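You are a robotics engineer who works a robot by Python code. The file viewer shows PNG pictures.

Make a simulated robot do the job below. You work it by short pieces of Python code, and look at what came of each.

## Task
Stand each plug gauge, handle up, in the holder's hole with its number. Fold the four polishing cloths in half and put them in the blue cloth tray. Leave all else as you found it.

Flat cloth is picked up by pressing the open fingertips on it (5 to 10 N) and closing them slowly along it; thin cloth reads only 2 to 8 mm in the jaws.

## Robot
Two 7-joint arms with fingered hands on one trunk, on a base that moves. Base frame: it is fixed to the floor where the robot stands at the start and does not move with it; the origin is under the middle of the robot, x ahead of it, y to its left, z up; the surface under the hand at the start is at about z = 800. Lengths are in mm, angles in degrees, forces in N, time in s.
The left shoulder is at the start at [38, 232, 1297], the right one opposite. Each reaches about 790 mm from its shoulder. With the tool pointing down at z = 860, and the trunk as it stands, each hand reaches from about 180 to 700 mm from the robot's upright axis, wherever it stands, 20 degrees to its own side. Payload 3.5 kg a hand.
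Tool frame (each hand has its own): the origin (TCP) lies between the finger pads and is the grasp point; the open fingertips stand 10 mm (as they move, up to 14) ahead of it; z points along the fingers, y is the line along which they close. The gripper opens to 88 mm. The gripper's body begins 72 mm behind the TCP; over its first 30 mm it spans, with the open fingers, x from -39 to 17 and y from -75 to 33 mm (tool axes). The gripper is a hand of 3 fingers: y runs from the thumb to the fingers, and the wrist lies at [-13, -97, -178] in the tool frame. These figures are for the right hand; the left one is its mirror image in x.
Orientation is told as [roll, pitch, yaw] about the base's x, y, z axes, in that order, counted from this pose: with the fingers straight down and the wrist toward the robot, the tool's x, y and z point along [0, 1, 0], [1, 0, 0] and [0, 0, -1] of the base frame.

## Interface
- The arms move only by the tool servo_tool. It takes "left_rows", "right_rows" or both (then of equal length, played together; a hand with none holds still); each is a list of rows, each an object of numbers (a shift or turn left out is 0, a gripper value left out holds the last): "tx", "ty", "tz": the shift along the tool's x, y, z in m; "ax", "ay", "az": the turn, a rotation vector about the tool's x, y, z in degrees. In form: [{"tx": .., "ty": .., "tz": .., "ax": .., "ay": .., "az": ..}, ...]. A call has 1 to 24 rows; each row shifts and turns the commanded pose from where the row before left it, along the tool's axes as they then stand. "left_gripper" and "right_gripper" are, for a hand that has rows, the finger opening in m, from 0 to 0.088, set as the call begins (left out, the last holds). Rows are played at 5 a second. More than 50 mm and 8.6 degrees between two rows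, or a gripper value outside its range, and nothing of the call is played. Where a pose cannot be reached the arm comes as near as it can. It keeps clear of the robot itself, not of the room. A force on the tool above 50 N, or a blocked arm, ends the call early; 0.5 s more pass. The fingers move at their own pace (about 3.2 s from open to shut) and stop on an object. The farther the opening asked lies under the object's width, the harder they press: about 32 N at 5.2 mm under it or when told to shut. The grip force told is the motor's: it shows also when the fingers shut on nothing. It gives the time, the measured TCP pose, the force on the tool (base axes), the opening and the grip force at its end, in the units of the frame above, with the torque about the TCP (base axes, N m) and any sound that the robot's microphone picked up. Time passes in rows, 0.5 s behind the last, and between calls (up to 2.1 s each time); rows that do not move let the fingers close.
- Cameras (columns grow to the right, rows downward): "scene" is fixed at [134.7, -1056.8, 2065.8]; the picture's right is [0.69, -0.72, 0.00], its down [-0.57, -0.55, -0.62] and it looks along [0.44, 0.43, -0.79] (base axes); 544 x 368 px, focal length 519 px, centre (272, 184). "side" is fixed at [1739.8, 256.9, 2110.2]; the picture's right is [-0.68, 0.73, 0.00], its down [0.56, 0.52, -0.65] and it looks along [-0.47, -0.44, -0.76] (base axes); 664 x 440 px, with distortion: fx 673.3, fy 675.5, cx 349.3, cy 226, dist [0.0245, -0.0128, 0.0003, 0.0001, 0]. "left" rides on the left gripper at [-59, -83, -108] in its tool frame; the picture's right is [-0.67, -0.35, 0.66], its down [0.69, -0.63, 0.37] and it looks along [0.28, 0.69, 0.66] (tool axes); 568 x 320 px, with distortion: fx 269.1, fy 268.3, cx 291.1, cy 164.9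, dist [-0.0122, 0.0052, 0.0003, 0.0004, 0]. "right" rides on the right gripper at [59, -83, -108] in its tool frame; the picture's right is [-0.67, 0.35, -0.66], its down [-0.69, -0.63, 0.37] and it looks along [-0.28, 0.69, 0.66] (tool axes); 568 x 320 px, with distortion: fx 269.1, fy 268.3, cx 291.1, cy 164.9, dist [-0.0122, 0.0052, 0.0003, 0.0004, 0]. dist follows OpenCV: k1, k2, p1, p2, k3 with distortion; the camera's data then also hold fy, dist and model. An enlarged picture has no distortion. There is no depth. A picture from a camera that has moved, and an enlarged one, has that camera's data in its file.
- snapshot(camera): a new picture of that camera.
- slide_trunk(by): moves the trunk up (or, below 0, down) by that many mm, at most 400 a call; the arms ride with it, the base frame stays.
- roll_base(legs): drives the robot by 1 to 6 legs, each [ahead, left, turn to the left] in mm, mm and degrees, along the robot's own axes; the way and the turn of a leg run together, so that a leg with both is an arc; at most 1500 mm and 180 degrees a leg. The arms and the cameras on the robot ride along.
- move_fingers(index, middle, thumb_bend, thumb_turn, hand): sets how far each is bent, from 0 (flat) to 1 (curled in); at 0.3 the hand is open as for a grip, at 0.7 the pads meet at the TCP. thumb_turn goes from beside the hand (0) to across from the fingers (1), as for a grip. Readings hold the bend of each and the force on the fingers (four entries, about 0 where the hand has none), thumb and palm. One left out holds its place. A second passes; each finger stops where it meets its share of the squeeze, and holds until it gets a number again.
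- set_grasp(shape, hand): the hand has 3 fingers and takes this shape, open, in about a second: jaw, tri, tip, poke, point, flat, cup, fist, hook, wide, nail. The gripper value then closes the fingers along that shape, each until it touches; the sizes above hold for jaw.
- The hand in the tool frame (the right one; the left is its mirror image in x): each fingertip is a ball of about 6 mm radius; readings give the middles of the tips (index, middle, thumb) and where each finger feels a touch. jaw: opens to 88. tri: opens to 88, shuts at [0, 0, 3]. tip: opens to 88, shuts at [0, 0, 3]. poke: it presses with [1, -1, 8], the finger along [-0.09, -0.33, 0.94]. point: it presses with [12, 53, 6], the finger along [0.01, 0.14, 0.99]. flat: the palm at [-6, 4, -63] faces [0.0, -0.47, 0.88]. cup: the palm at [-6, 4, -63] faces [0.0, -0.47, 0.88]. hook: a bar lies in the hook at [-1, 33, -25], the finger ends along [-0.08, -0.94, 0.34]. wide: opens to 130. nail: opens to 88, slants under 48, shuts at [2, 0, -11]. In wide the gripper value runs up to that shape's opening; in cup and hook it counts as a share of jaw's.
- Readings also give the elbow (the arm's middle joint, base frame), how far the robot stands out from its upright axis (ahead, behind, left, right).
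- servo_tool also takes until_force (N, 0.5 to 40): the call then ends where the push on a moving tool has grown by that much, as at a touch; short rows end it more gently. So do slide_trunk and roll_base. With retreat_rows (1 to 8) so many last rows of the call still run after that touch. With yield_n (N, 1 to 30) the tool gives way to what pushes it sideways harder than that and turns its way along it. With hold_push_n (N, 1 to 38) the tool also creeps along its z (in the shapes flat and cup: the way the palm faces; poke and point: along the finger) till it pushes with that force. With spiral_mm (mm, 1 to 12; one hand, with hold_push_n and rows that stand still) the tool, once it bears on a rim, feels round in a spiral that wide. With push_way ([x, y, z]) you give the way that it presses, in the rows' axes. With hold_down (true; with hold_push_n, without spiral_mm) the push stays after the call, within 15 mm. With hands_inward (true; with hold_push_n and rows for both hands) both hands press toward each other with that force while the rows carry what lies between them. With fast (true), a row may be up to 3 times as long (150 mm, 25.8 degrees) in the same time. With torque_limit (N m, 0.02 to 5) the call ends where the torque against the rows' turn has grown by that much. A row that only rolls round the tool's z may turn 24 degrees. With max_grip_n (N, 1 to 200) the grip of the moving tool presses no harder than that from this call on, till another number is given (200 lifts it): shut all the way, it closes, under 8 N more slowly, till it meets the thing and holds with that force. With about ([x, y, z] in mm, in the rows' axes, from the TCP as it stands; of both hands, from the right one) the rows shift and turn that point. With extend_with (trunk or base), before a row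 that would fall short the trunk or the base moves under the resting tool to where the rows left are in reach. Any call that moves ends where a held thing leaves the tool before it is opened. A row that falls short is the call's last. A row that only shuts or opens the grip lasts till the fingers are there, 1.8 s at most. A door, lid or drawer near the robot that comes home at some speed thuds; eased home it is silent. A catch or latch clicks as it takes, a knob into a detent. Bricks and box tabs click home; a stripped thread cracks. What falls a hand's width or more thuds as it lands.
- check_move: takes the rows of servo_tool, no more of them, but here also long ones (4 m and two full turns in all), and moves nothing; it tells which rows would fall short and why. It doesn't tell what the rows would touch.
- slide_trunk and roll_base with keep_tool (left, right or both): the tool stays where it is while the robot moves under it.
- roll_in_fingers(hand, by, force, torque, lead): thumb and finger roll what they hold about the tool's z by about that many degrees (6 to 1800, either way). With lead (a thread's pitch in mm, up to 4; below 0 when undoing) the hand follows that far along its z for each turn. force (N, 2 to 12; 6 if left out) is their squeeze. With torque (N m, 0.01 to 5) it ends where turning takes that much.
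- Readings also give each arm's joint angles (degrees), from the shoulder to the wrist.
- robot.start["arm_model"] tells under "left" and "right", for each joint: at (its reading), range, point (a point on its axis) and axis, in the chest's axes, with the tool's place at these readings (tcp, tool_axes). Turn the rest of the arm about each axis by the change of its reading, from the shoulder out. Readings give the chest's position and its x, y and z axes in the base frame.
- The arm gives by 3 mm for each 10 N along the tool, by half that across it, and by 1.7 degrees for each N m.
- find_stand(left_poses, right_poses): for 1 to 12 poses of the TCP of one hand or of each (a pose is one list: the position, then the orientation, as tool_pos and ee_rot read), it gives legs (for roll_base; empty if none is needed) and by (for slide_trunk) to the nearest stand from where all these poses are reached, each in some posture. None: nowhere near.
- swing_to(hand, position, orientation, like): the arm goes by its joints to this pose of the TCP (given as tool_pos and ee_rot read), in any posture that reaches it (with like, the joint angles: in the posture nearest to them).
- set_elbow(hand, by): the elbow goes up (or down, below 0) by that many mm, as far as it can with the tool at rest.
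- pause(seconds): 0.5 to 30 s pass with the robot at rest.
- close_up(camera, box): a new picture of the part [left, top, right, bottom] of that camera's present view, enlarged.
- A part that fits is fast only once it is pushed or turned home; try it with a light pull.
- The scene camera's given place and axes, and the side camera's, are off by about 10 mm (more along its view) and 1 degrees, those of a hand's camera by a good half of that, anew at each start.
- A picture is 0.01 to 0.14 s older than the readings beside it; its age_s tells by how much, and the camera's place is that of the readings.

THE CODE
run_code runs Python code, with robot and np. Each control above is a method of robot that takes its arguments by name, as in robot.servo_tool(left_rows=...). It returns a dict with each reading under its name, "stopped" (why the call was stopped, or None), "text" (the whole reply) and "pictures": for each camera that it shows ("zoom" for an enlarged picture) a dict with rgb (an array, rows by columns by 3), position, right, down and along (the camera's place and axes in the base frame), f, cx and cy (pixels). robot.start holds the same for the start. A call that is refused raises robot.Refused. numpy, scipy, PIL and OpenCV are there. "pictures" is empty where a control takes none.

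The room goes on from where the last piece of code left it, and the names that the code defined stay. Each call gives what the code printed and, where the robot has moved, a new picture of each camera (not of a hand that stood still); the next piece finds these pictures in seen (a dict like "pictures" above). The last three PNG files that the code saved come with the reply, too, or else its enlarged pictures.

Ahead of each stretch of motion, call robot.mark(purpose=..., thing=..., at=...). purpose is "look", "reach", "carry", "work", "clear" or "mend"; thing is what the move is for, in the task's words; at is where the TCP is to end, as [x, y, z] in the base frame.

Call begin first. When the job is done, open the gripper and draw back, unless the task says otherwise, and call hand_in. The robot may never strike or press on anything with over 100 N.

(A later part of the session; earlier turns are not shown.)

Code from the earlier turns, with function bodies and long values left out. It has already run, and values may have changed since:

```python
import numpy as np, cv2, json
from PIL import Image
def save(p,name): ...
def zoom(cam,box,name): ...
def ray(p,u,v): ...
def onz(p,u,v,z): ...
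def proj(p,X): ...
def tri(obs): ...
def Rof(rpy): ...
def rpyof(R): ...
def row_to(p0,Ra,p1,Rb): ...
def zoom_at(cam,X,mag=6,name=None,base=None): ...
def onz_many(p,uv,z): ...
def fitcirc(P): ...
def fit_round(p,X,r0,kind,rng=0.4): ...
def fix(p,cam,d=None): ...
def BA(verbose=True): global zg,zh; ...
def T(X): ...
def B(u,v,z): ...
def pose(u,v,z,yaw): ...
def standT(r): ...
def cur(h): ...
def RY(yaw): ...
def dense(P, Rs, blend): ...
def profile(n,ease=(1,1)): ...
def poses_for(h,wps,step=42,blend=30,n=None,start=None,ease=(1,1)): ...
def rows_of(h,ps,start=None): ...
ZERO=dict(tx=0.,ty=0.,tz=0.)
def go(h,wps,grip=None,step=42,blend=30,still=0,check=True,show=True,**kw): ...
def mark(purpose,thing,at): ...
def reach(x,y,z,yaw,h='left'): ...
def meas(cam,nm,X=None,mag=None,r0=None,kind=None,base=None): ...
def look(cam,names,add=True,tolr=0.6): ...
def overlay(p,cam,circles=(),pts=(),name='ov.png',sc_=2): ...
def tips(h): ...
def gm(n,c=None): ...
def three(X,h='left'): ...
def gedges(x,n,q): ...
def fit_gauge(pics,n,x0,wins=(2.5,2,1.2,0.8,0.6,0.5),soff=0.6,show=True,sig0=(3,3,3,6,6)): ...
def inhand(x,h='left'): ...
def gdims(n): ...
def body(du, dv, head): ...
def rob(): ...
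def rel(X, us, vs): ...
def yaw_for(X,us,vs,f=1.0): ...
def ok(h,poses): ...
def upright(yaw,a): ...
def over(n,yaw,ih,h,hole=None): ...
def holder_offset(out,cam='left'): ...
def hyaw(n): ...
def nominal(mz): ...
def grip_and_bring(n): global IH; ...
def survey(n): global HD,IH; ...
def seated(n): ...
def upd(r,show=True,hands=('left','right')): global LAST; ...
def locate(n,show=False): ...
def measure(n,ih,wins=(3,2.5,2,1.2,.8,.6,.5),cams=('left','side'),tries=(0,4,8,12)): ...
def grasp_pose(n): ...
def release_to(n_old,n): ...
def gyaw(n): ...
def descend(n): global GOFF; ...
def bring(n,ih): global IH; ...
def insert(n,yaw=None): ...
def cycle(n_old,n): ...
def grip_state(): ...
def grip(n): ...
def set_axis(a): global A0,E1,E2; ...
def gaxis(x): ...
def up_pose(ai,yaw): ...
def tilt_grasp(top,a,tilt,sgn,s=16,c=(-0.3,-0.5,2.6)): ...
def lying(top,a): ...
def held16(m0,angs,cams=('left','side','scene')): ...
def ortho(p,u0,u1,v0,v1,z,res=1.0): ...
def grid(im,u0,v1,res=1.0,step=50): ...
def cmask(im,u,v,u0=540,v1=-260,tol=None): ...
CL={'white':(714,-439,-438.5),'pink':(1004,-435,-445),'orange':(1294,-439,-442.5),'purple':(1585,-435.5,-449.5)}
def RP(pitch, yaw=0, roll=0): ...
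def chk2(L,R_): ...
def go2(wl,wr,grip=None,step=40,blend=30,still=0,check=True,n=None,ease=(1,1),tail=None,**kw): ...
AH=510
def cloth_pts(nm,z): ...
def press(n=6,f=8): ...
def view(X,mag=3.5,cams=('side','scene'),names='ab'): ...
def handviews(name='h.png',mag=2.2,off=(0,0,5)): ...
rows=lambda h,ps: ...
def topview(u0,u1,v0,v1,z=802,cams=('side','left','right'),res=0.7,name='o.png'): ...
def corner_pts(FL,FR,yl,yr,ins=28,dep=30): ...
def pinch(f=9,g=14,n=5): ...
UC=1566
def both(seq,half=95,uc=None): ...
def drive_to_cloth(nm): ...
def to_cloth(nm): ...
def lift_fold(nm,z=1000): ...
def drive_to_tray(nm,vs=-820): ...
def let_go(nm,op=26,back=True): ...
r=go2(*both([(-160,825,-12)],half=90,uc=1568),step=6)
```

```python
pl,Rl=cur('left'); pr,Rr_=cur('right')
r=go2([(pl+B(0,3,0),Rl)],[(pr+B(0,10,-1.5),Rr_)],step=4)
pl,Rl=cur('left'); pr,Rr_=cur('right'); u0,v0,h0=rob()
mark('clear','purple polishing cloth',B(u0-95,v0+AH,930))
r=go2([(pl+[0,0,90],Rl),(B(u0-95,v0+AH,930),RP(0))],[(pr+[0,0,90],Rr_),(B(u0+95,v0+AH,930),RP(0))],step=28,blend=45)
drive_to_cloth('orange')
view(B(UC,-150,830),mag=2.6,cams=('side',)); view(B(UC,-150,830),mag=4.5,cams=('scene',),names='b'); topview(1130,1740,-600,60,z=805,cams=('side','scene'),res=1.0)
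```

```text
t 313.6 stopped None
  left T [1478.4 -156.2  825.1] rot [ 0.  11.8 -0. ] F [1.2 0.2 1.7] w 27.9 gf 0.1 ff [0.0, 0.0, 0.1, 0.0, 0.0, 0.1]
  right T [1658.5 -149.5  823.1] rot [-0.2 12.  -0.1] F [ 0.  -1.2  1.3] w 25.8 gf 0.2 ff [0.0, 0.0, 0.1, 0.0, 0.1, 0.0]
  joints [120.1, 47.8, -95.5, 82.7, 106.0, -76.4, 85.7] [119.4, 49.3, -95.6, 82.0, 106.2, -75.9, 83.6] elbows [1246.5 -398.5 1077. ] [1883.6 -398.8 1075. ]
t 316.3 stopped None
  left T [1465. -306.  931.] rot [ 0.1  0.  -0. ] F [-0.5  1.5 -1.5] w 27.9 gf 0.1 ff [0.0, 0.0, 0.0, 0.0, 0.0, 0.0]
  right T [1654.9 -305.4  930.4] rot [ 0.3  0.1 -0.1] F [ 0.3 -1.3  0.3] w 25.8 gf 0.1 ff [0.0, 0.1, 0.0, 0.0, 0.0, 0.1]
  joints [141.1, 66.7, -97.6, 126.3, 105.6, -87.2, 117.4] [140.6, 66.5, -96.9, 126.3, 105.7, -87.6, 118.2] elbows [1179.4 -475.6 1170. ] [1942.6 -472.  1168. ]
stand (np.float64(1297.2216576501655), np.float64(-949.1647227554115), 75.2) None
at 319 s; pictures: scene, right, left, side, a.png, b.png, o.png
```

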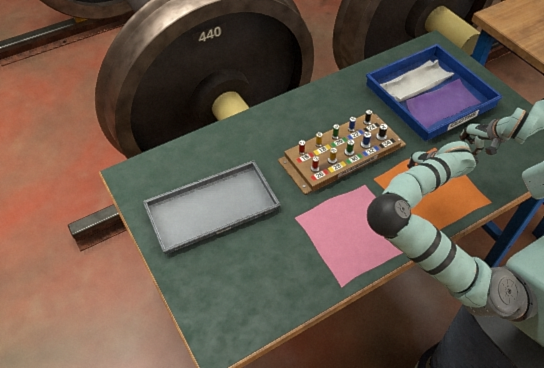

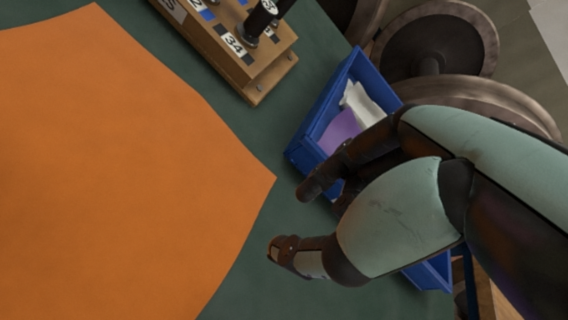

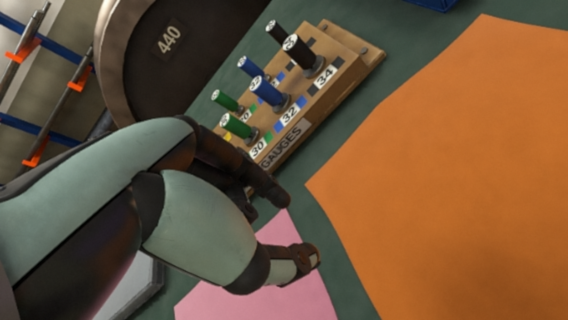

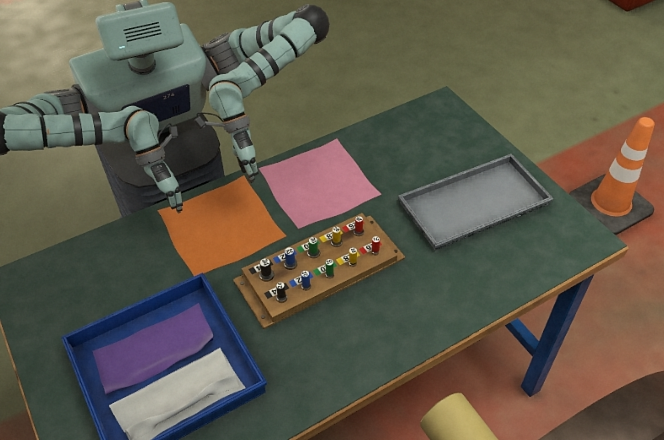

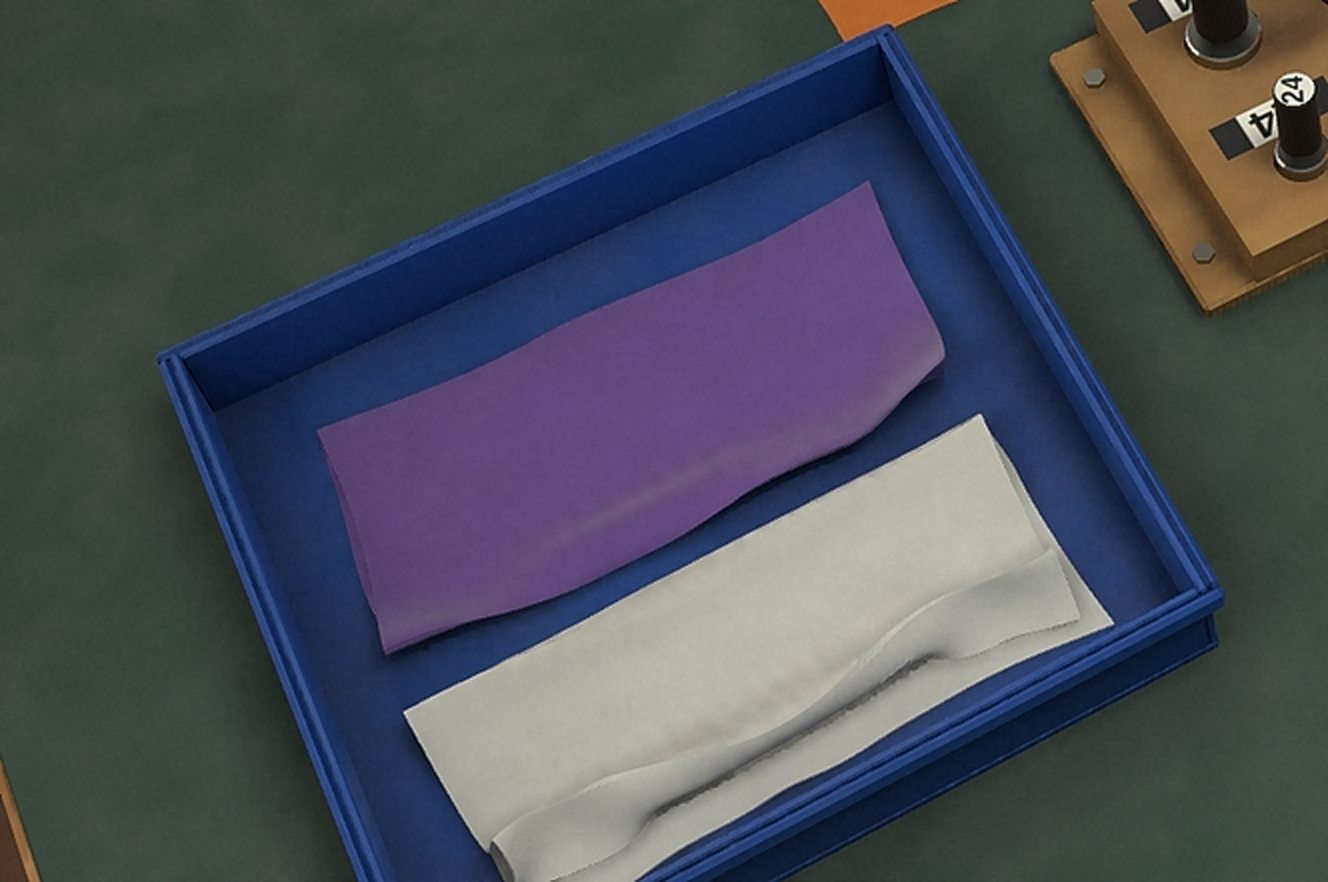

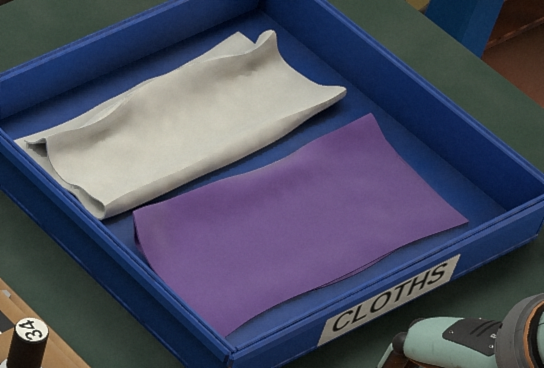

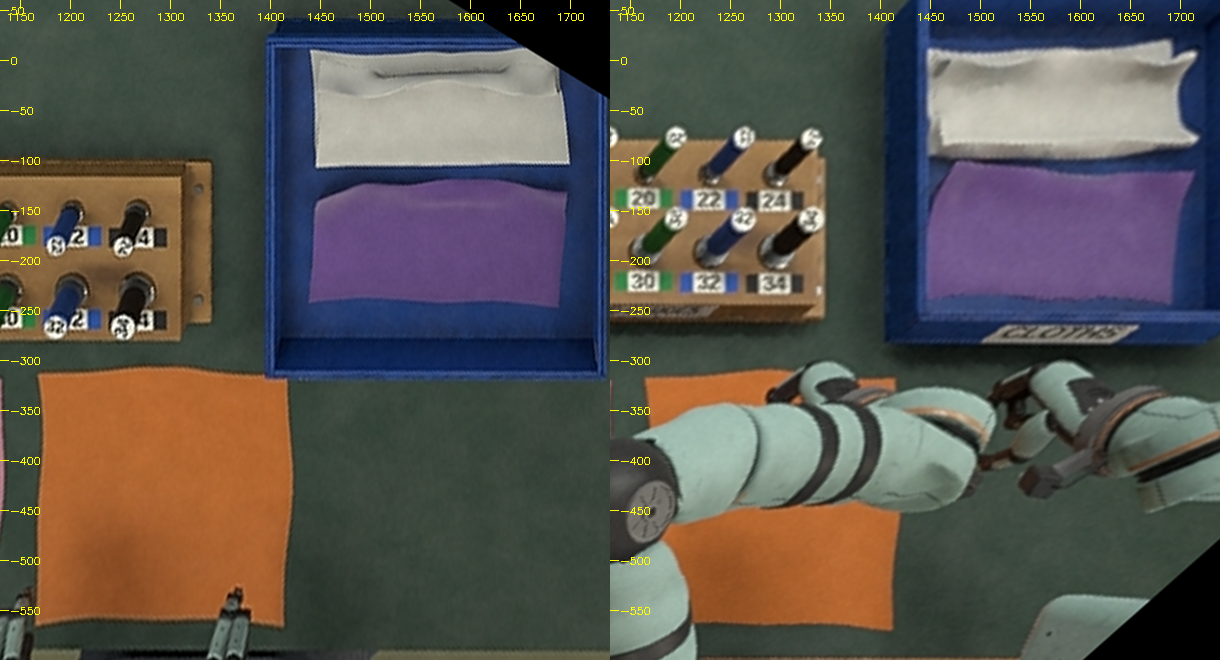

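```python
import inspect
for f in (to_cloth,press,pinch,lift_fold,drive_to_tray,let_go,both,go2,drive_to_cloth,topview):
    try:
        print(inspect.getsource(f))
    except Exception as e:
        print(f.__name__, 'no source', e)
print(CL)
print(T(cur('left')[0]),T(cur('right')[0]))
topview(800,1800,-650,100,802,('scene','side'),1.0)
```

```text
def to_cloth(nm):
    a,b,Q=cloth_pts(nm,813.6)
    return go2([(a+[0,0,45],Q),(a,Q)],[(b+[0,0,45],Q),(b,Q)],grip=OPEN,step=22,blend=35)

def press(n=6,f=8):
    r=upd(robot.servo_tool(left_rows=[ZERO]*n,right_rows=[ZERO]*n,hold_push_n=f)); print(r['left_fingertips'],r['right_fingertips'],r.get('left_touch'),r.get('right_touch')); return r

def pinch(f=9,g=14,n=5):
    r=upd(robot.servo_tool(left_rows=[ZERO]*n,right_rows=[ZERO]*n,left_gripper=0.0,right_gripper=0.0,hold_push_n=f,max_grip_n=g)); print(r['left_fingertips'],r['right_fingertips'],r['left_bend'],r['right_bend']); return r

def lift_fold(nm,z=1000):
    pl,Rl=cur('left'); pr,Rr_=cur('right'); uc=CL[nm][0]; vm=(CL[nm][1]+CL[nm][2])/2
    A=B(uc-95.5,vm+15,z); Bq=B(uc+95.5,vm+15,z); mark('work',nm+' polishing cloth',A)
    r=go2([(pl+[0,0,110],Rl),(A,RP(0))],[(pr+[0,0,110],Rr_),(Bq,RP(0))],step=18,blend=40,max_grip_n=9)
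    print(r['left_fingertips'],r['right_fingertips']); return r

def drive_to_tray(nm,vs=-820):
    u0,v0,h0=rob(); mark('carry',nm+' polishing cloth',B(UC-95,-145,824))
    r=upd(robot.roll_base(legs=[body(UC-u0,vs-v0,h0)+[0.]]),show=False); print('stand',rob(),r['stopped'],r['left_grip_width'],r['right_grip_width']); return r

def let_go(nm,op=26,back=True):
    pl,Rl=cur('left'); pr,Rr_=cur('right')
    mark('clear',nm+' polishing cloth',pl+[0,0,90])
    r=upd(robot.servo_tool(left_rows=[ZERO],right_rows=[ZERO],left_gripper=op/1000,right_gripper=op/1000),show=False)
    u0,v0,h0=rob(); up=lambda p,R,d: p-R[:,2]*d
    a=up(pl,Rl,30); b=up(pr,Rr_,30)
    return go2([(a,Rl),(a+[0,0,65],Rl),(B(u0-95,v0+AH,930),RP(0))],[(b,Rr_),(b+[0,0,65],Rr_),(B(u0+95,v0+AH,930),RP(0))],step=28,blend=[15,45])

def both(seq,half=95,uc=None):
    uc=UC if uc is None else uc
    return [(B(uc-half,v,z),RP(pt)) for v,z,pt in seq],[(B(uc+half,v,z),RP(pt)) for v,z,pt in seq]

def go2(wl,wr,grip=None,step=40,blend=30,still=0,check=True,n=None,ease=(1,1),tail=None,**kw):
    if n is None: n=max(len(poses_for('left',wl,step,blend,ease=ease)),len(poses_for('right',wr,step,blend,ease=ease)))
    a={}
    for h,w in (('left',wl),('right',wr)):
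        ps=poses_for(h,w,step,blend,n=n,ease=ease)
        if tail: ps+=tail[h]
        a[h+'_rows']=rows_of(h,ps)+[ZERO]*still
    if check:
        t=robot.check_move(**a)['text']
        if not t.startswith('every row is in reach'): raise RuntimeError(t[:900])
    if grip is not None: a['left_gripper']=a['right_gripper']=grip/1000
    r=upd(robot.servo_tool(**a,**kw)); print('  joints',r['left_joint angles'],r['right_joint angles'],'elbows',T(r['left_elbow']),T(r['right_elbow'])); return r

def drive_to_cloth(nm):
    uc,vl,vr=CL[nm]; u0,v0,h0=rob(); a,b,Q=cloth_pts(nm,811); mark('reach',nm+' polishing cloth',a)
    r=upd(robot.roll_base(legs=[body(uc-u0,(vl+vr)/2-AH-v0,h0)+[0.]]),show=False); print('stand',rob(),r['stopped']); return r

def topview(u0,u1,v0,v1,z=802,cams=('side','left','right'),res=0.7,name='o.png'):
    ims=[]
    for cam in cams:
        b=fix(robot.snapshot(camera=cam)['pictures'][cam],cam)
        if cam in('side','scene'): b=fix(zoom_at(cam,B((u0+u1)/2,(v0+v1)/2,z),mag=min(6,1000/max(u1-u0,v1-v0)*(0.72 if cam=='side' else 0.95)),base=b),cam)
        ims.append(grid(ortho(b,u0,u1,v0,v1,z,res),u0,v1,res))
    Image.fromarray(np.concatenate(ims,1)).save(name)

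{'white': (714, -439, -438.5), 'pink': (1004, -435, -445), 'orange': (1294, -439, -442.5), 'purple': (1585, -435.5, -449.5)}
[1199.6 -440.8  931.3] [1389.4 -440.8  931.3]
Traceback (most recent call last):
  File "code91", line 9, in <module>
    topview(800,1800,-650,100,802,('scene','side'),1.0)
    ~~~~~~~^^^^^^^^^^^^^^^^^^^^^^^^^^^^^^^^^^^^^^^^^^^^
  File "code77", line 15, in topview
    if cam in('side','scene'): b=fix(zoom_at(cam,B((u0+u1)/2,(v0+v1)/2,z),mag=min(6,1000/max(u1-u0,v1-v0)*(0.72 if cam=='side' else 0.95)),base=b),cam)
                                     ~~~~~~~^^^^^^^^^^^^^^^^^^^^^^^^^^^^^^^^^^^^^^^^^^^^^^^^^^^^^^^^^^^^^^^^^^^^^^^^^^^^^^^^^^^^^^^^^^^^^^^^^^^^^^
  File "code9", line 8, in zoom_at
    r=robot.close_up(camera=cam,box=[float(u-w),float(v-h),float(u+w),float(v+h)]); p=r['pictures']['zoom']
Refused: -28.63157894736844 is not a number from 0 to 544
at 319 s; pictures: none, as the robot has not moved
```

```python
topview(850,1450,-620,-250,802,('side',),0.7,'o.png')
topview(1380,1760,-310,70,810,('side','scene'),0.7,'o2.png')
Image.fromarray(robot.snapshot(camera='side')['pictures']['side']['rgb']).save('s.png')
```

```text
at 319 s; pictures: o.png, o2.png, s.png
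```

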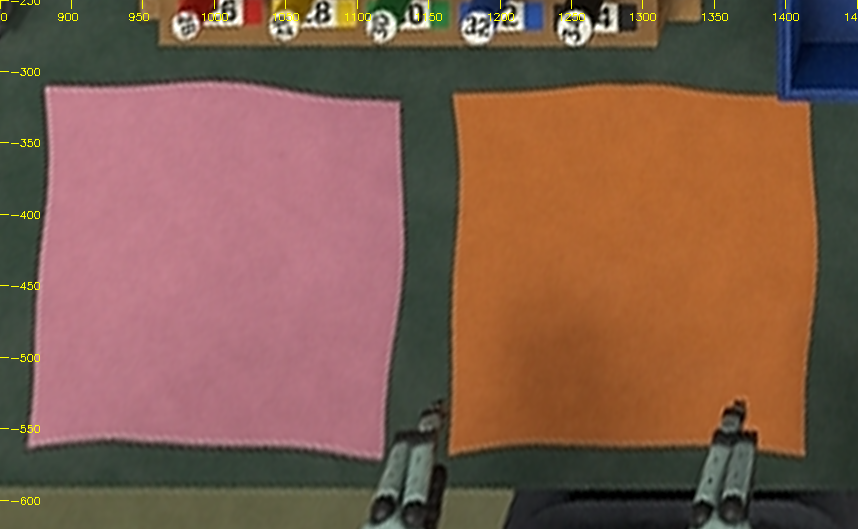

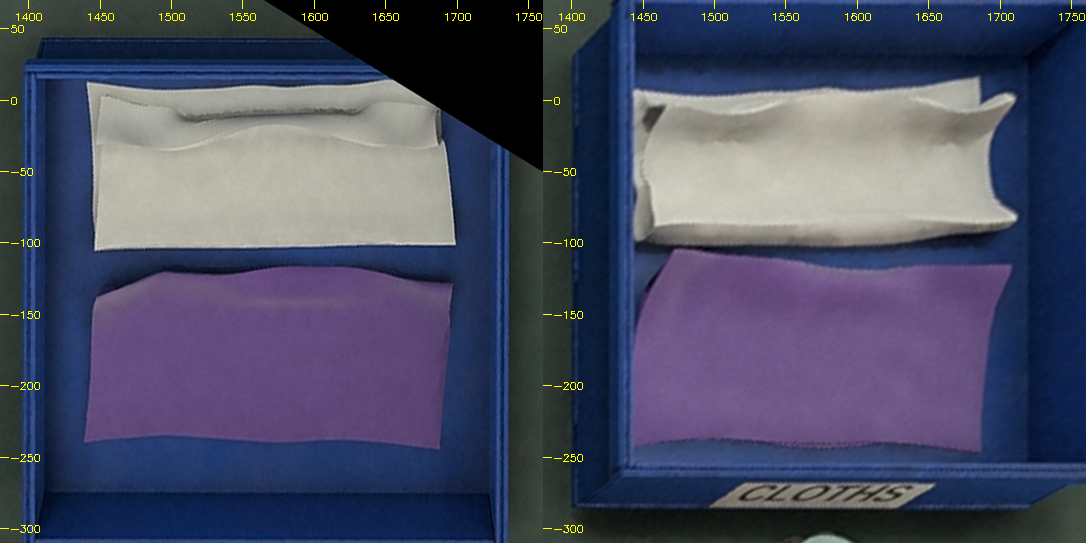

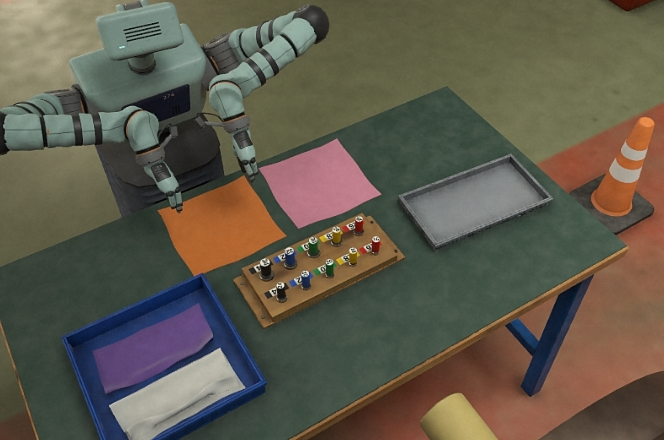

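```python
a,b,Q=cloth_pts('orange',813.6); print(T(a),T(b))
mark('reach','orange polishing cloth',a)
to_cloth('orange'); press(6,10)
mark('work','orange polishing cloth',a)
r=pinch()
print(r['left_grip_width'],r['right_grip_width'])
```

```text
[1199.  -439.1  813.6] [1389.  -442.4  813.6]
t 320.6 stopped None
  left T [1199.3 -438.8  813.5] rot [ 0.1 -0.2 -1. ] F [0.1 0.9 0.8] w 36.7 gf 0.0 ff [0.0, 0.0, 0.0, 0.0, 0.0, 0.1]
  right T [1389.3 -441.8  813.1] rot [ 0.   0.  -0.9] F [ 0.  -0.1  0.8] w 34.7 gf 0.2 ff [0.0, 0.0, 0.0, 0.1, 0.0, 0.0]
  joints [125.6, 61.4, -102.5, 130.5, 81.9, -83.4, 128.7] [126.3, 59.9, -102.8, 130.5, 83.6, -85.4, 132.7] elbows [ 922.9 -569.6 1109. ] [1661.8 -564.2 1111. ]
t 322.0 stopped None
  left T [1199.5 -439.   811. ] rot [ 0.  -0.3 -1.1] F [-1.3 -0.  12.3] w 36.7 gf 0.1 ff [0.1, 0.0, 0.0, 0.1, 0.0, 0.0]
  right T [1389.1 -441.9  810.7] rot [ 0.1 -0.2 -0.8] F [-0.9 -0.9 10.1] w 36.4 gf 0.2 ff [0.1, 0.1, 0.0, 0.0, 0.0, 0.0]
[[-0.6, 24.0, 3.0], [8.5, -3.1, -38.7], [-0.7, -25.8, 2.7]] [[0.1, 23.4, 3.3], [-8.0, -3.3, -40.2], [-1.5, -25.0, 1.9]] None None
t 324.2 stopped stopped in row 1 (right hand): the held thing left the tool; the commanded pose is now the measured one
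  left T [1199.6 -439.4  811.4] rot [ 0.   0.  -1.1] F [-0.3 -0.3  2.5] w 11.6 gf 8.2 ff [0.1, 0.0, 0.0, 0.0, 0.0, 0.0]
  right T [1389.8 -442.5  810.3] rot [ 0.1 -0.1 -0.9] F [-0.2 -1.4  4.5] w 6.1 gf 0.0 ff [0.0, 0.0, 0.0, 0.0, 0.0, 0.0]
[[0.5, 14.4, 3.3], [8.5, -3.1, -38.7], [0.0, -10.0, 2.6]] [[0.3, 8.3, 3.2], [-6.9, -3.1, -40.5], [0.0, -4.8, 2.2]] [0.62, 0.93, 0.68, 1.0] [0.69, 0.93, 0.72, 1.0]
11.6 6.1
at 324 s; pictures: scene, right, left, side
```

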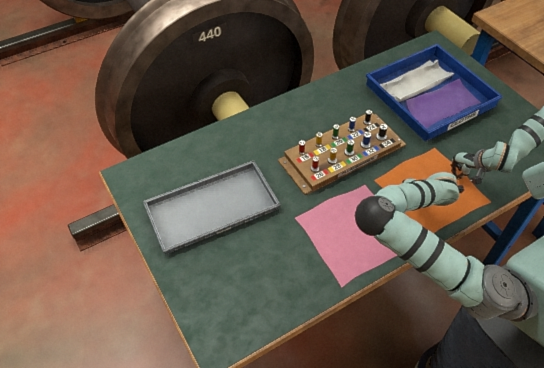

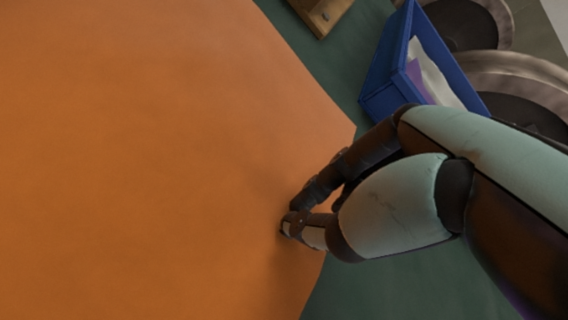

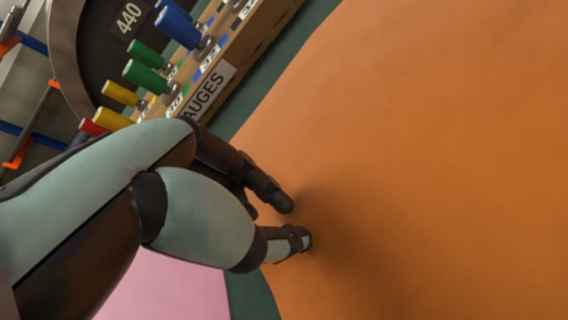

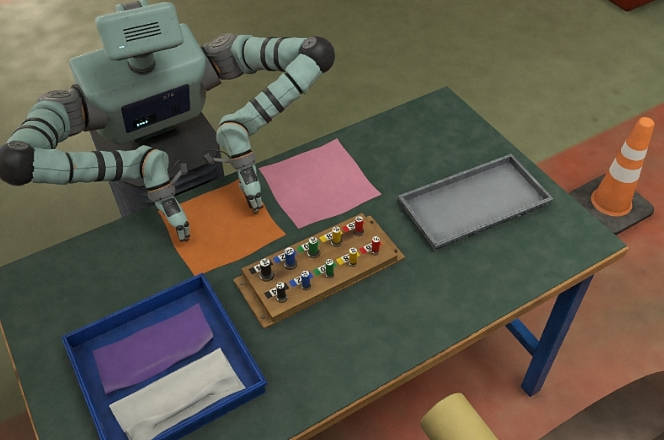

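```python
print(r['text'])
handviews(mag=3)
topview(1120,1470,-620,-280,802,('side',),0.5,'o2.png')
```

```text
time: 324.2
left_tool_pos: [1044.0, -736.3, 811.4]
left_ee_rot: [0.0, 0.0, 73.8]
left_wrist_force: [-0.4, -0.2, 2.5]
left_wrist_torque: [-0.28, 0.09, -0.25]
left_grip_width: 11.6
left_gripper_force: 8.2
left_shape: tip
left_bend: [0.62, 0.93, 0.68, 1.0]
left_finger forces: [0.1, 0.0, 0.0, 0.0, 0.0, 0.0]
left_fingertips: [[0.5, 14.4, 3.3], [8.5, -3.1, -38.7], [0.0, -10.0, 2.6]]
left_joint angles: [125.1, 61.2, -102.5, 130.2, 81.7, -83.1, 128.5]
left_elbow: [744.0, -789.0, 1107.0]
right_tool_pos: [1226.9, -788.8, 810.3]
right_ee_rot: [0.1, -0.1, 74.0]
right_wrist_force: [-0.6, -1.3, 4.5]
right_wrist_torque: [0.15, -0.17, -0.05]
right_grip_width: 6.1
right_gripper_force: 0.0
right_shape: tip
right_bend: [0.69, 0.93, 0.72, 1.0]
right_finger forces: [0.0, 0.0, 0.0, 0.0, 0.0, 0.0]
right_fingertips: [[0.3, 8.3, 3.2], [-6.9, -3.1, -40.5], [0.0, -4.8, 2.2]]
right_joint angles: [125.8, 59.8, -102.9, 130.6, 82.8, -85.4, 133.0]
right_elbow: [1459.0, -976.0, 1109.0]
left joints allow a turn about the tool's z of: [150.0, -90.0]
right joints allow a turn about the tool's z of: [90.0, -150.0]
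trunk travel left (down, up): [-88.0, 366.0]
robot x, y, heading: [1005.8, -1253.9, 75.2]
stands out: [550.0, 260.0, 440.0, 440.0]
chest position: [1025.5, -1180.5, 994.6]
chest axes: [[0.2412, 0.906, -0.348], [-0.9664, 0.2572, -0.0001], [0.0894, 0.3363, 0.9375]]
stopped in row 1 (right hand): the held thing left the tool; the commanded pose is now the measured one
at 325 s; pictures: h.png, o2.png
```

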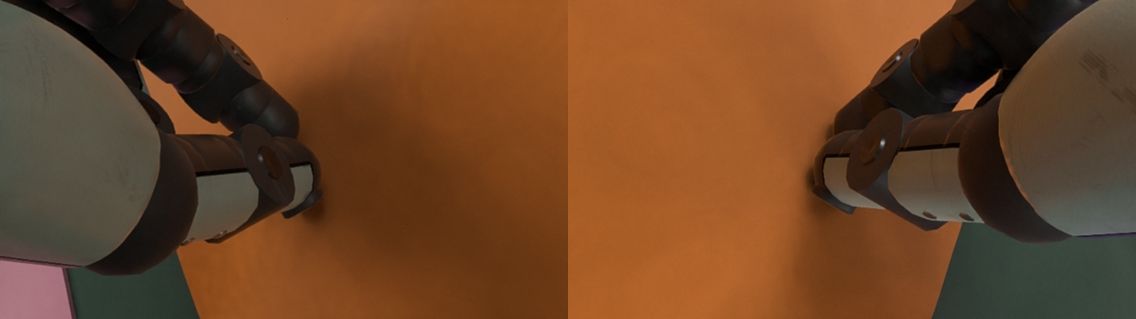

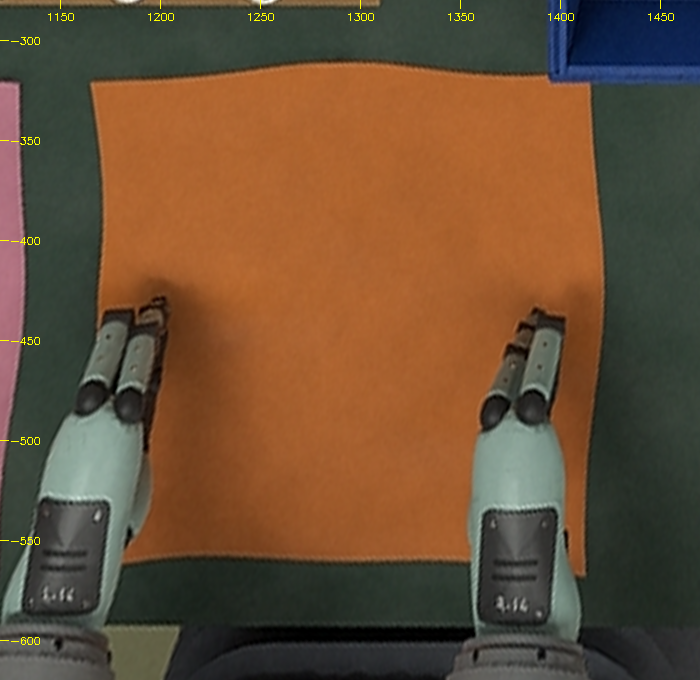

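```python
ims=[]
for h in ('left','right'):
    p,R=cur(h)
    row=[]
    for cam in ('side','scene'):
        b=fix(robot.snapshot(camera=cam)['pictures'][cam],cam)
        z=zoom_at(cam,p,mag=8,base=b)['rgb']; row.append(np.array(Image.fromarray(z).resize((664,440))))
    ims.append(np.concatenate(row,1))
Image.fromarray(np.concatenate(ims,0)).save('a.png')
handviews(mag=6,off=(0,0,8))
```

```text
at 325 s; pictures: a.png, h.png
```

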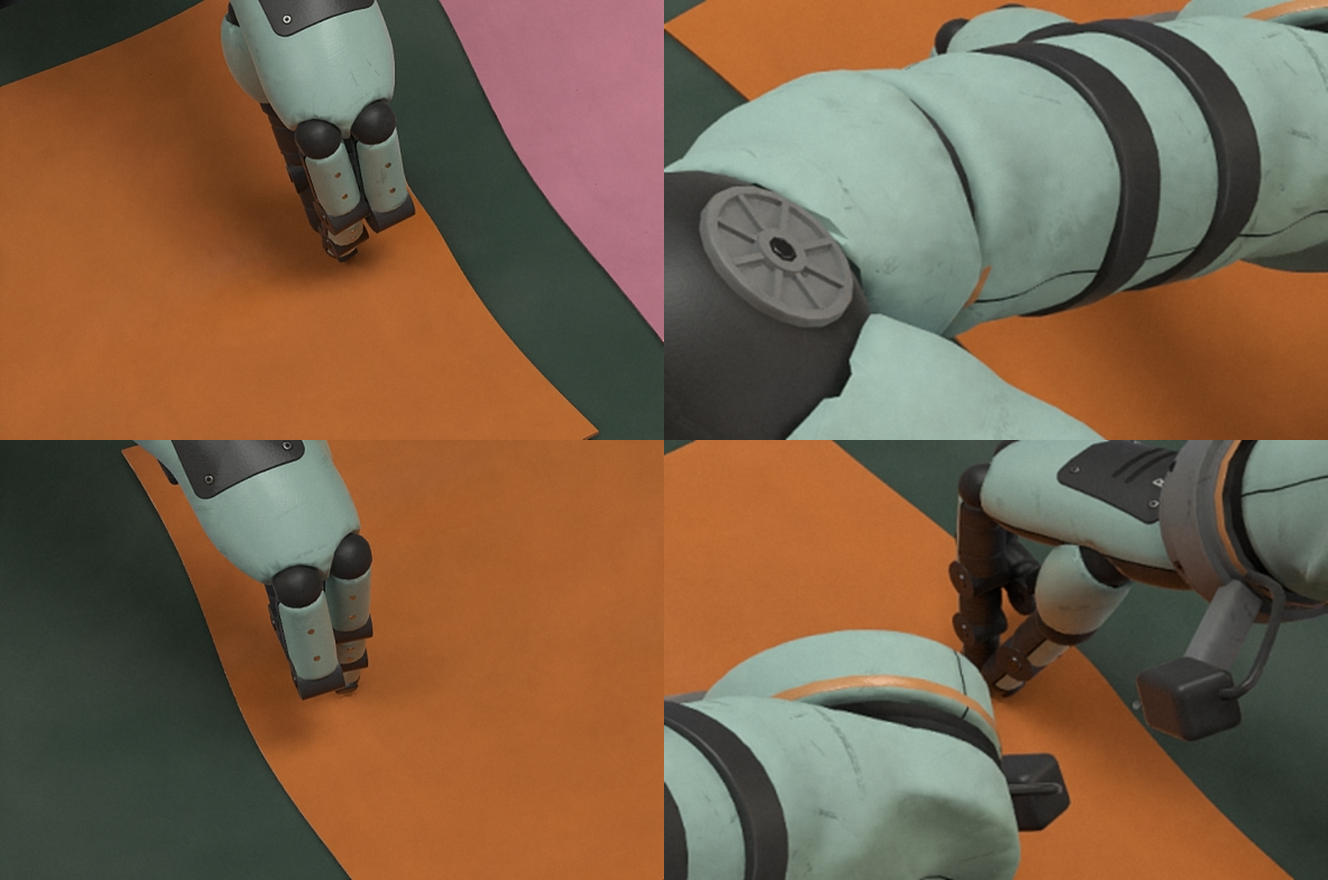

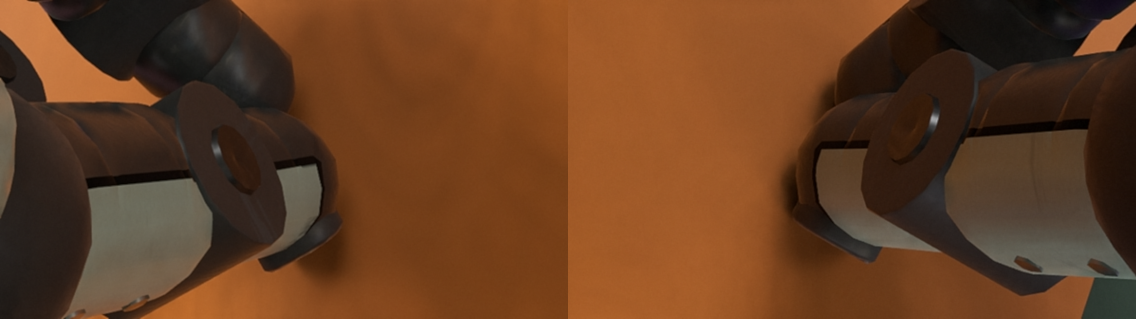

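```python
s=robot.snapshot(camera='left'); print([k for k in s.keys()]); print(s['text'][:900])
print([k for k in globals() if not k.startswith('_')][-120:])
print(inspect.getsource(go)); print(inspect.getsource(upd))
```

```text
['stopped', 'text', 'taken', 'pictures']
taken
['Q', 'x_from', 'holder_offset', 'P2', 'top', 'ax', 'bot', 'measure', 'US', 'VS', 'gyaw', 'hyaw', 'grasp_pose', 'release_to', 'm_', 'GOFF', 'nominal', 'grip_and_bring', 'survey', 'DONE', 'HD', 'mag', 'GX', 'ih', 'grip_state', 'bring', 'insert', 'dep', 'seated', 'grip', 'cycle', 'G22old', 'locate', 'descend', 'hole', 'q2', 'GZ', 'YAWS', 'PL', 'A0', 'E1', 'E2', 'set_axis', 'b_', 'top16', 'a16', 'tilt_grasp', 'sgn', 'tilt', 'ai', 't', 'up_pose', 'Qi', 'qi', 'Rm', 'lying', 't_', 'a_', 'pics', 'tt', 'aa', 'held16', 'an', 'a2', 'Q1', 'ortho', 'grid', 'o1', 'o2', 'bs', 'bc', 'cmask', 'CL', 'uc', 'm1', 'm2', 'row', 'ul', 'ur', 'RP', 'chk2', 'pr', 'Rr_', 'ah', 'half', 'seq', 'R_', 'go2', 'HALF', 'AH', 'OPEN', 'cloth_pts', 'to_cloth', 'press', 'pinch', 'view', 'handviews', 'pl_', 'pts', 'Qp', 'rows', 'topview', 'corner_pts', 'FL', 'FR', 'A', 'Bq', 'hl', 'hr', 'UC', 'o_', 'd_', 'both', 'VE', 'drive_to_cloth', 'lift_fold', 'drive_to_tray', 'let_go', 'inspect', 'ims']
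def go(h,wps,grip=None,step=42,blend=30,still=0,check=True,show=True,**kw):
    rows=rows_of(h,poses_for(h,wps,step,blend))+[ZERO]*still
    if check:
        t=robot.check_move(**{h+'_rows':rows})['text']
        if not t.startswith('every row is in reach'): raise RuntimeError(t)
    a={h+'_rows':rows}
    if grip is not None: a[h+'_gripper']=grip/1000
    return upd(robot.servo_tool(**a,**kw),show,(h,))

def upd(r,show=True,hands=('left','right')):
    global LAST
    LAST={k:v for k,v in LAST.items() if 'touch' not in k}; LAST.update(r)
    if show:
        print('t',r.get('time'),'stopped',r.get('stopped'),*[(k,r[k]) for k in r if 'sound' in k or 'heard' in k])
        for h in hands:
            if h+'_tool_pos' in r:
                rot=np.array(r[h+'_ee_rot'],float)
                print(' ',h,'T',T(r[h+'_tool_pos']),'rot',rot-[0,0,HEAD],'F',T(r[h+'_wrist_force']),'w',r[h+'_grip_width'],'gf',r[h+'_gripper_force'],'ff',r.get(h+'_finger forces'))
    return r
at 325 s; pictures: none, as the robot has not moved
```

```python
pr,Rr_=cur('right')
mark('mend','orange polishing cloth',pr)
r=go('right',[(pr+[0,0,5],Rr_)],grip=44,step=5,still=4)
print(r['right_fingertips'], r['left_grip_width'], r['left_gripper_force'])
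r=press(7,10)
handviews(mag=3)
```

```text
t 326.9 stopped None
  right T [1390.4 -442.2  813.9] rot [ 0.1  0.  -0.9] F [-0.7 -0.3 -1. ] w 44.5 gf 0.1 ff [0.0, 0.0, 0.0, 0.1, 0.0, 0.0]
[[0.0, 28.7, 4.0], [-7.5, -3.5, -39.2], [-0.6, -29.1, 2.8]] 0.0 14.3
t 328.6 stopped None
  left T [1199.9 -438.7  810.5] rot [ 0.  -0.3 -1.1] F [0.2 1.3 9.1] w 0.0 gf 14.0 ff [0.0, 0.1, 0.0, 0.1, 0.1, 0.0]
  right T [1389.6 -442.4  810.7] rot [ 0.2 -0.2 -0.9] F [-1.8  1.2 10.4] w 44.2 gf 0.1 ff [0.0, 0.0, 0.0, 0.1, 0.0, 0.0]
[[-2.4, 2.4, 3.5], [7.8, -0.4, -47.6], [4.2, -1.0, 2.0]] [[-0.1, 28.3, 3.2], [-7.5, -3.5, -39.2], [0.0, -29.2, 3.3]] None None
at 329 s; pictures: scene, right, left, side, h.png
```

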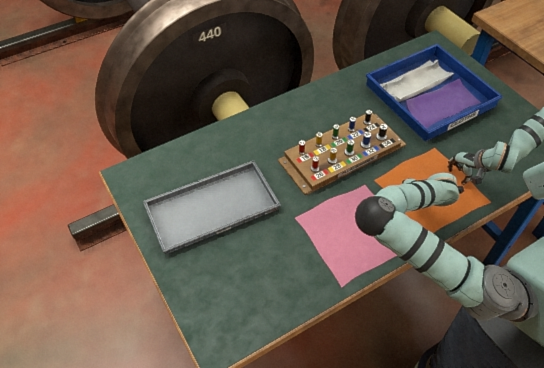

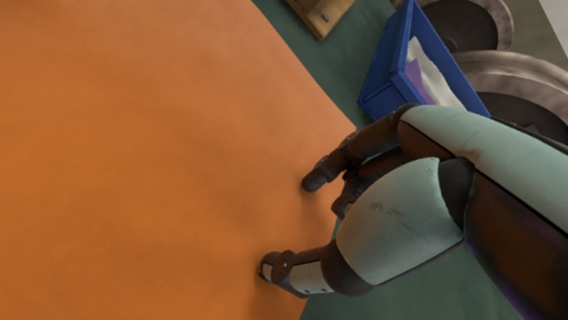

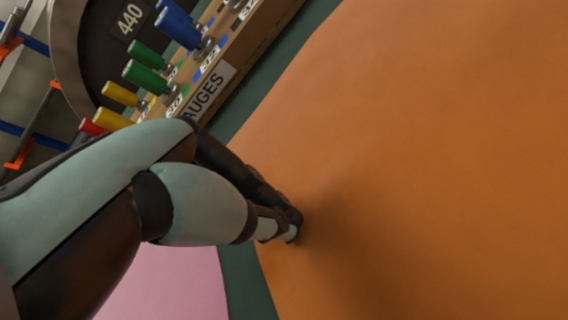

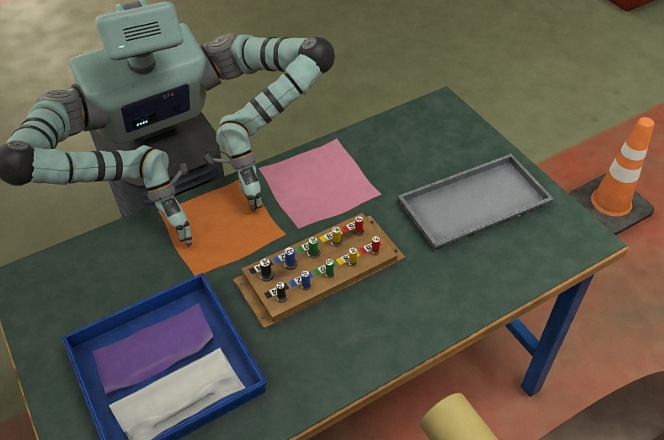

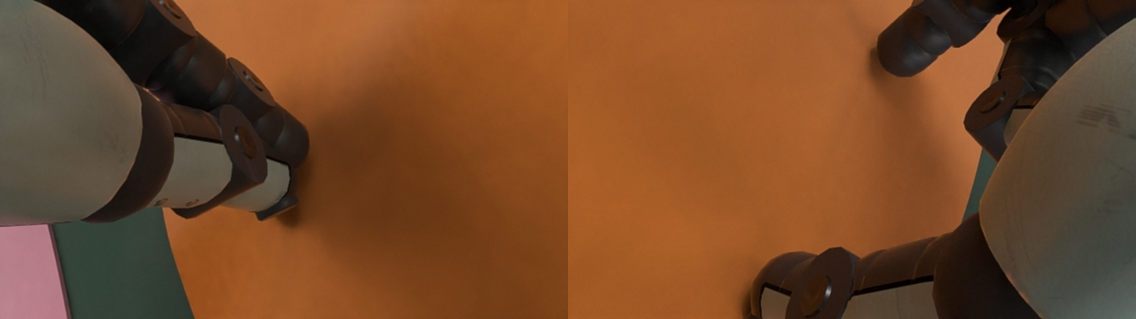

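```python
topview(1120,1470,-620,-280,802,('side',),0.5,'o1.png')
mark('work','orange polishing cloth',cur('right')[0])
r=upd(robot.servo_tool(right_rows=[ZERO]*5,right_gripper=0.0,hold_push_n=9,max_grip_n=14)); print(r['left_fingertips'],r['right_fingertips'],r['right_bend'])
topview(1120,1470,-620,-280,802,('side',),0.5,'o2.png')
handviews(mag=3)
```

```text
t 330.5 stopped stopped in row 2 (right hand): the held thing left the tool; the commanded pose is now the measured one
  left T [1199.6 -438.5  810.7] rot [ 0.  -0.2 -1.1] F [-0.1  0.9  2. ] w 0.0 gf 14.1 ff [0.0, 0.0, 0.0, 0.0, 0.0, 0.1]
  right T [1390.4 -442.4  809.1] rot [ 0.1  0.  -0.9] F [-0.2 -1.6  2.2] w 16.0 gf 14.1 ff [0.0, 0.1, 0.0, 0.1, 0.0, 0.0]
[[-2.8, 2.1, 2.7], [7.9, 0.6, -46.6], [4.9, -1.2, 2.2]] [[2.0, 7.1, 1.1], [-7.2, -3.3, -42.0], [0.9, -8.5, 0.0]] [0.71, 0.95, 0.63, 1.0]
at 331 s; pictures: scene, right, side, o1.png, o2.png, h.png
```

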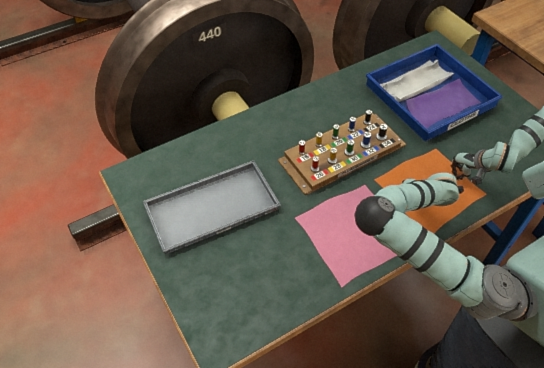

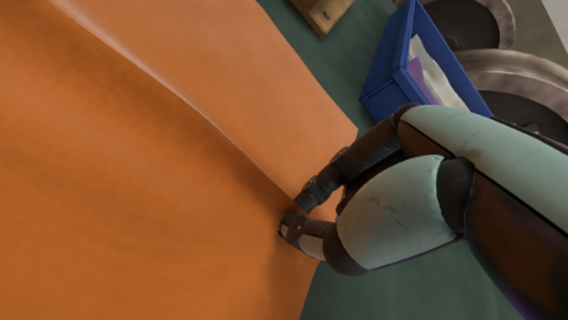

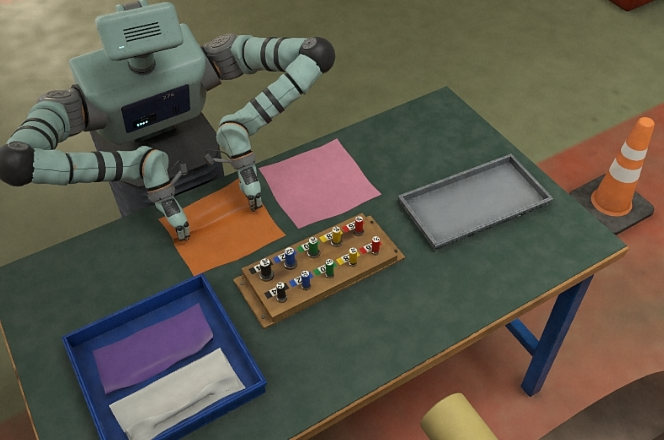

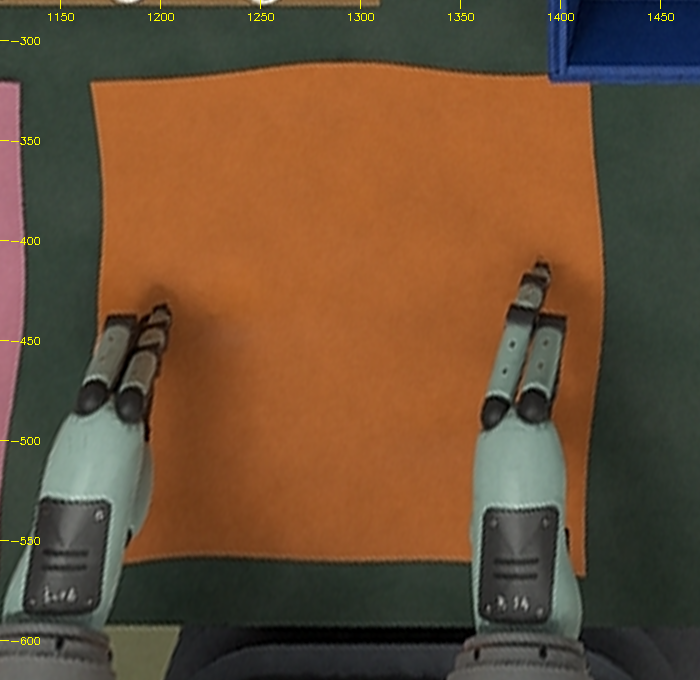

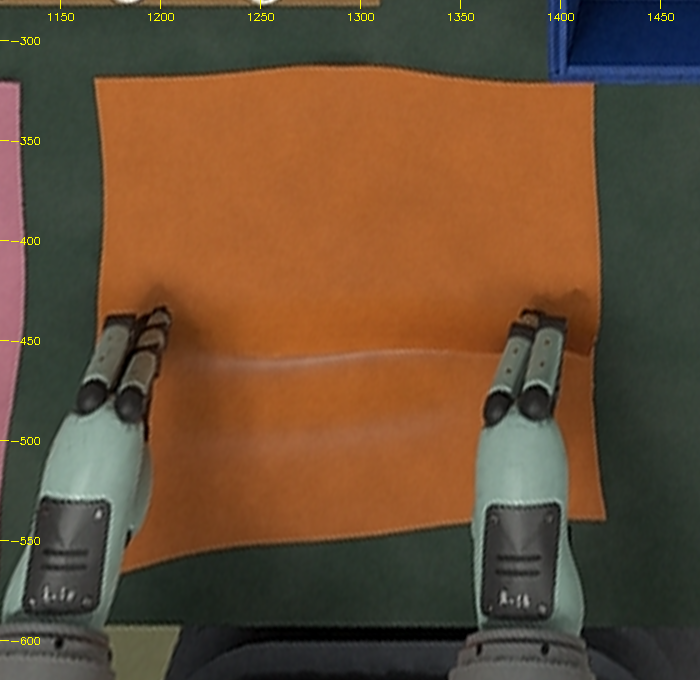

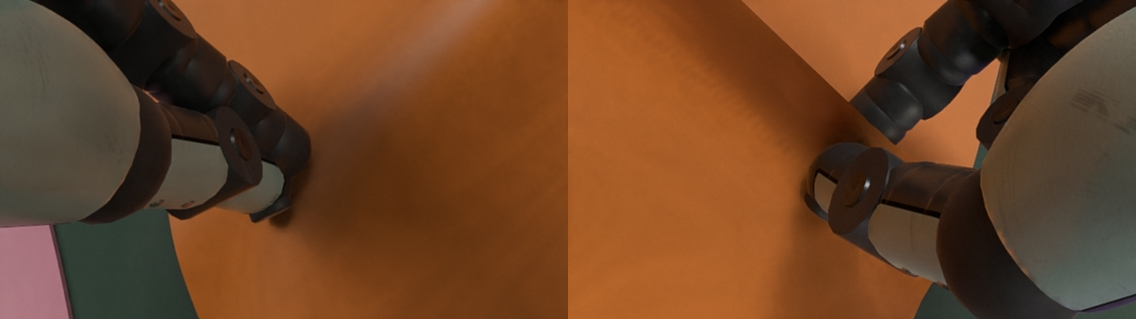

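```python
pl,Rl=cur('left')
tgt=B(1200,-444,815.5)
mark('mend','orange polishing cloth',B(1200,-444,811))
r=go('left',[(pl+[0,0,5],Rl),(tgt,Rl)],grip=46,step=4,blend=2,still=5)
print(r['left_fingertips'],r['right_fingertips'], r['right_grip_width'], r['right_gripper_force'])
topview(1120,1470,-620,-280,802,('side',),0.5,'o1.png')
r=upd(robot.servo_tool(left_rows=[ZERO]*7,hold_push_n=10)); print(r['left_fingertips'])
topview(1120,1470,-620,-280,802,('side',),0.5,'o2.png')
handviews(mag=2.2)
```

```text
t 332.6 stopped None
  left T [1200.3 -444.1  815.4] rot [ 0.  -0.2 -1.1] F [-1.6  2.1 -1.1] w 44.9 gf 0.1 ff [0.1, 0.0, 0.0, 0.0, 0.0, 0.0]
[[0.3, 28.5, 4.3], [8.3, -2.6, -39.1], [0.4, -30.7, 2.4]] [[4.6, 4.2, 2.4], [-7.3, -2.6, -48.5], [0.9, -6.7, 1.5]] 7.1 14.3
t 334.2 stopped None
  left T [1200.1 -444.1  810.8] rot [-0.1 -0.1 -1. ] F [-1.2 -0.5  8.2] w 45.6 gf 0.1 ff [0.1, 0.1, 0.0, 0.0, 0.0, 0.1]
  right T [1389.6 -443.2  809.9] rot [ 0.1  0.  -0.9] F [-0.9 -1.5  6.3] w 5.4 gf 13.6 ff [0.0, 0.0, 0.0, 0.1, 0.1, 0.0]
[[-0.7, 28.8, 2.5], [8.3, -2.6, -39.1], [0.1, -29.1, 3.1]]
at 334 s; pictures: scene, right, left, side, o1.png, o2.png, h.png
```

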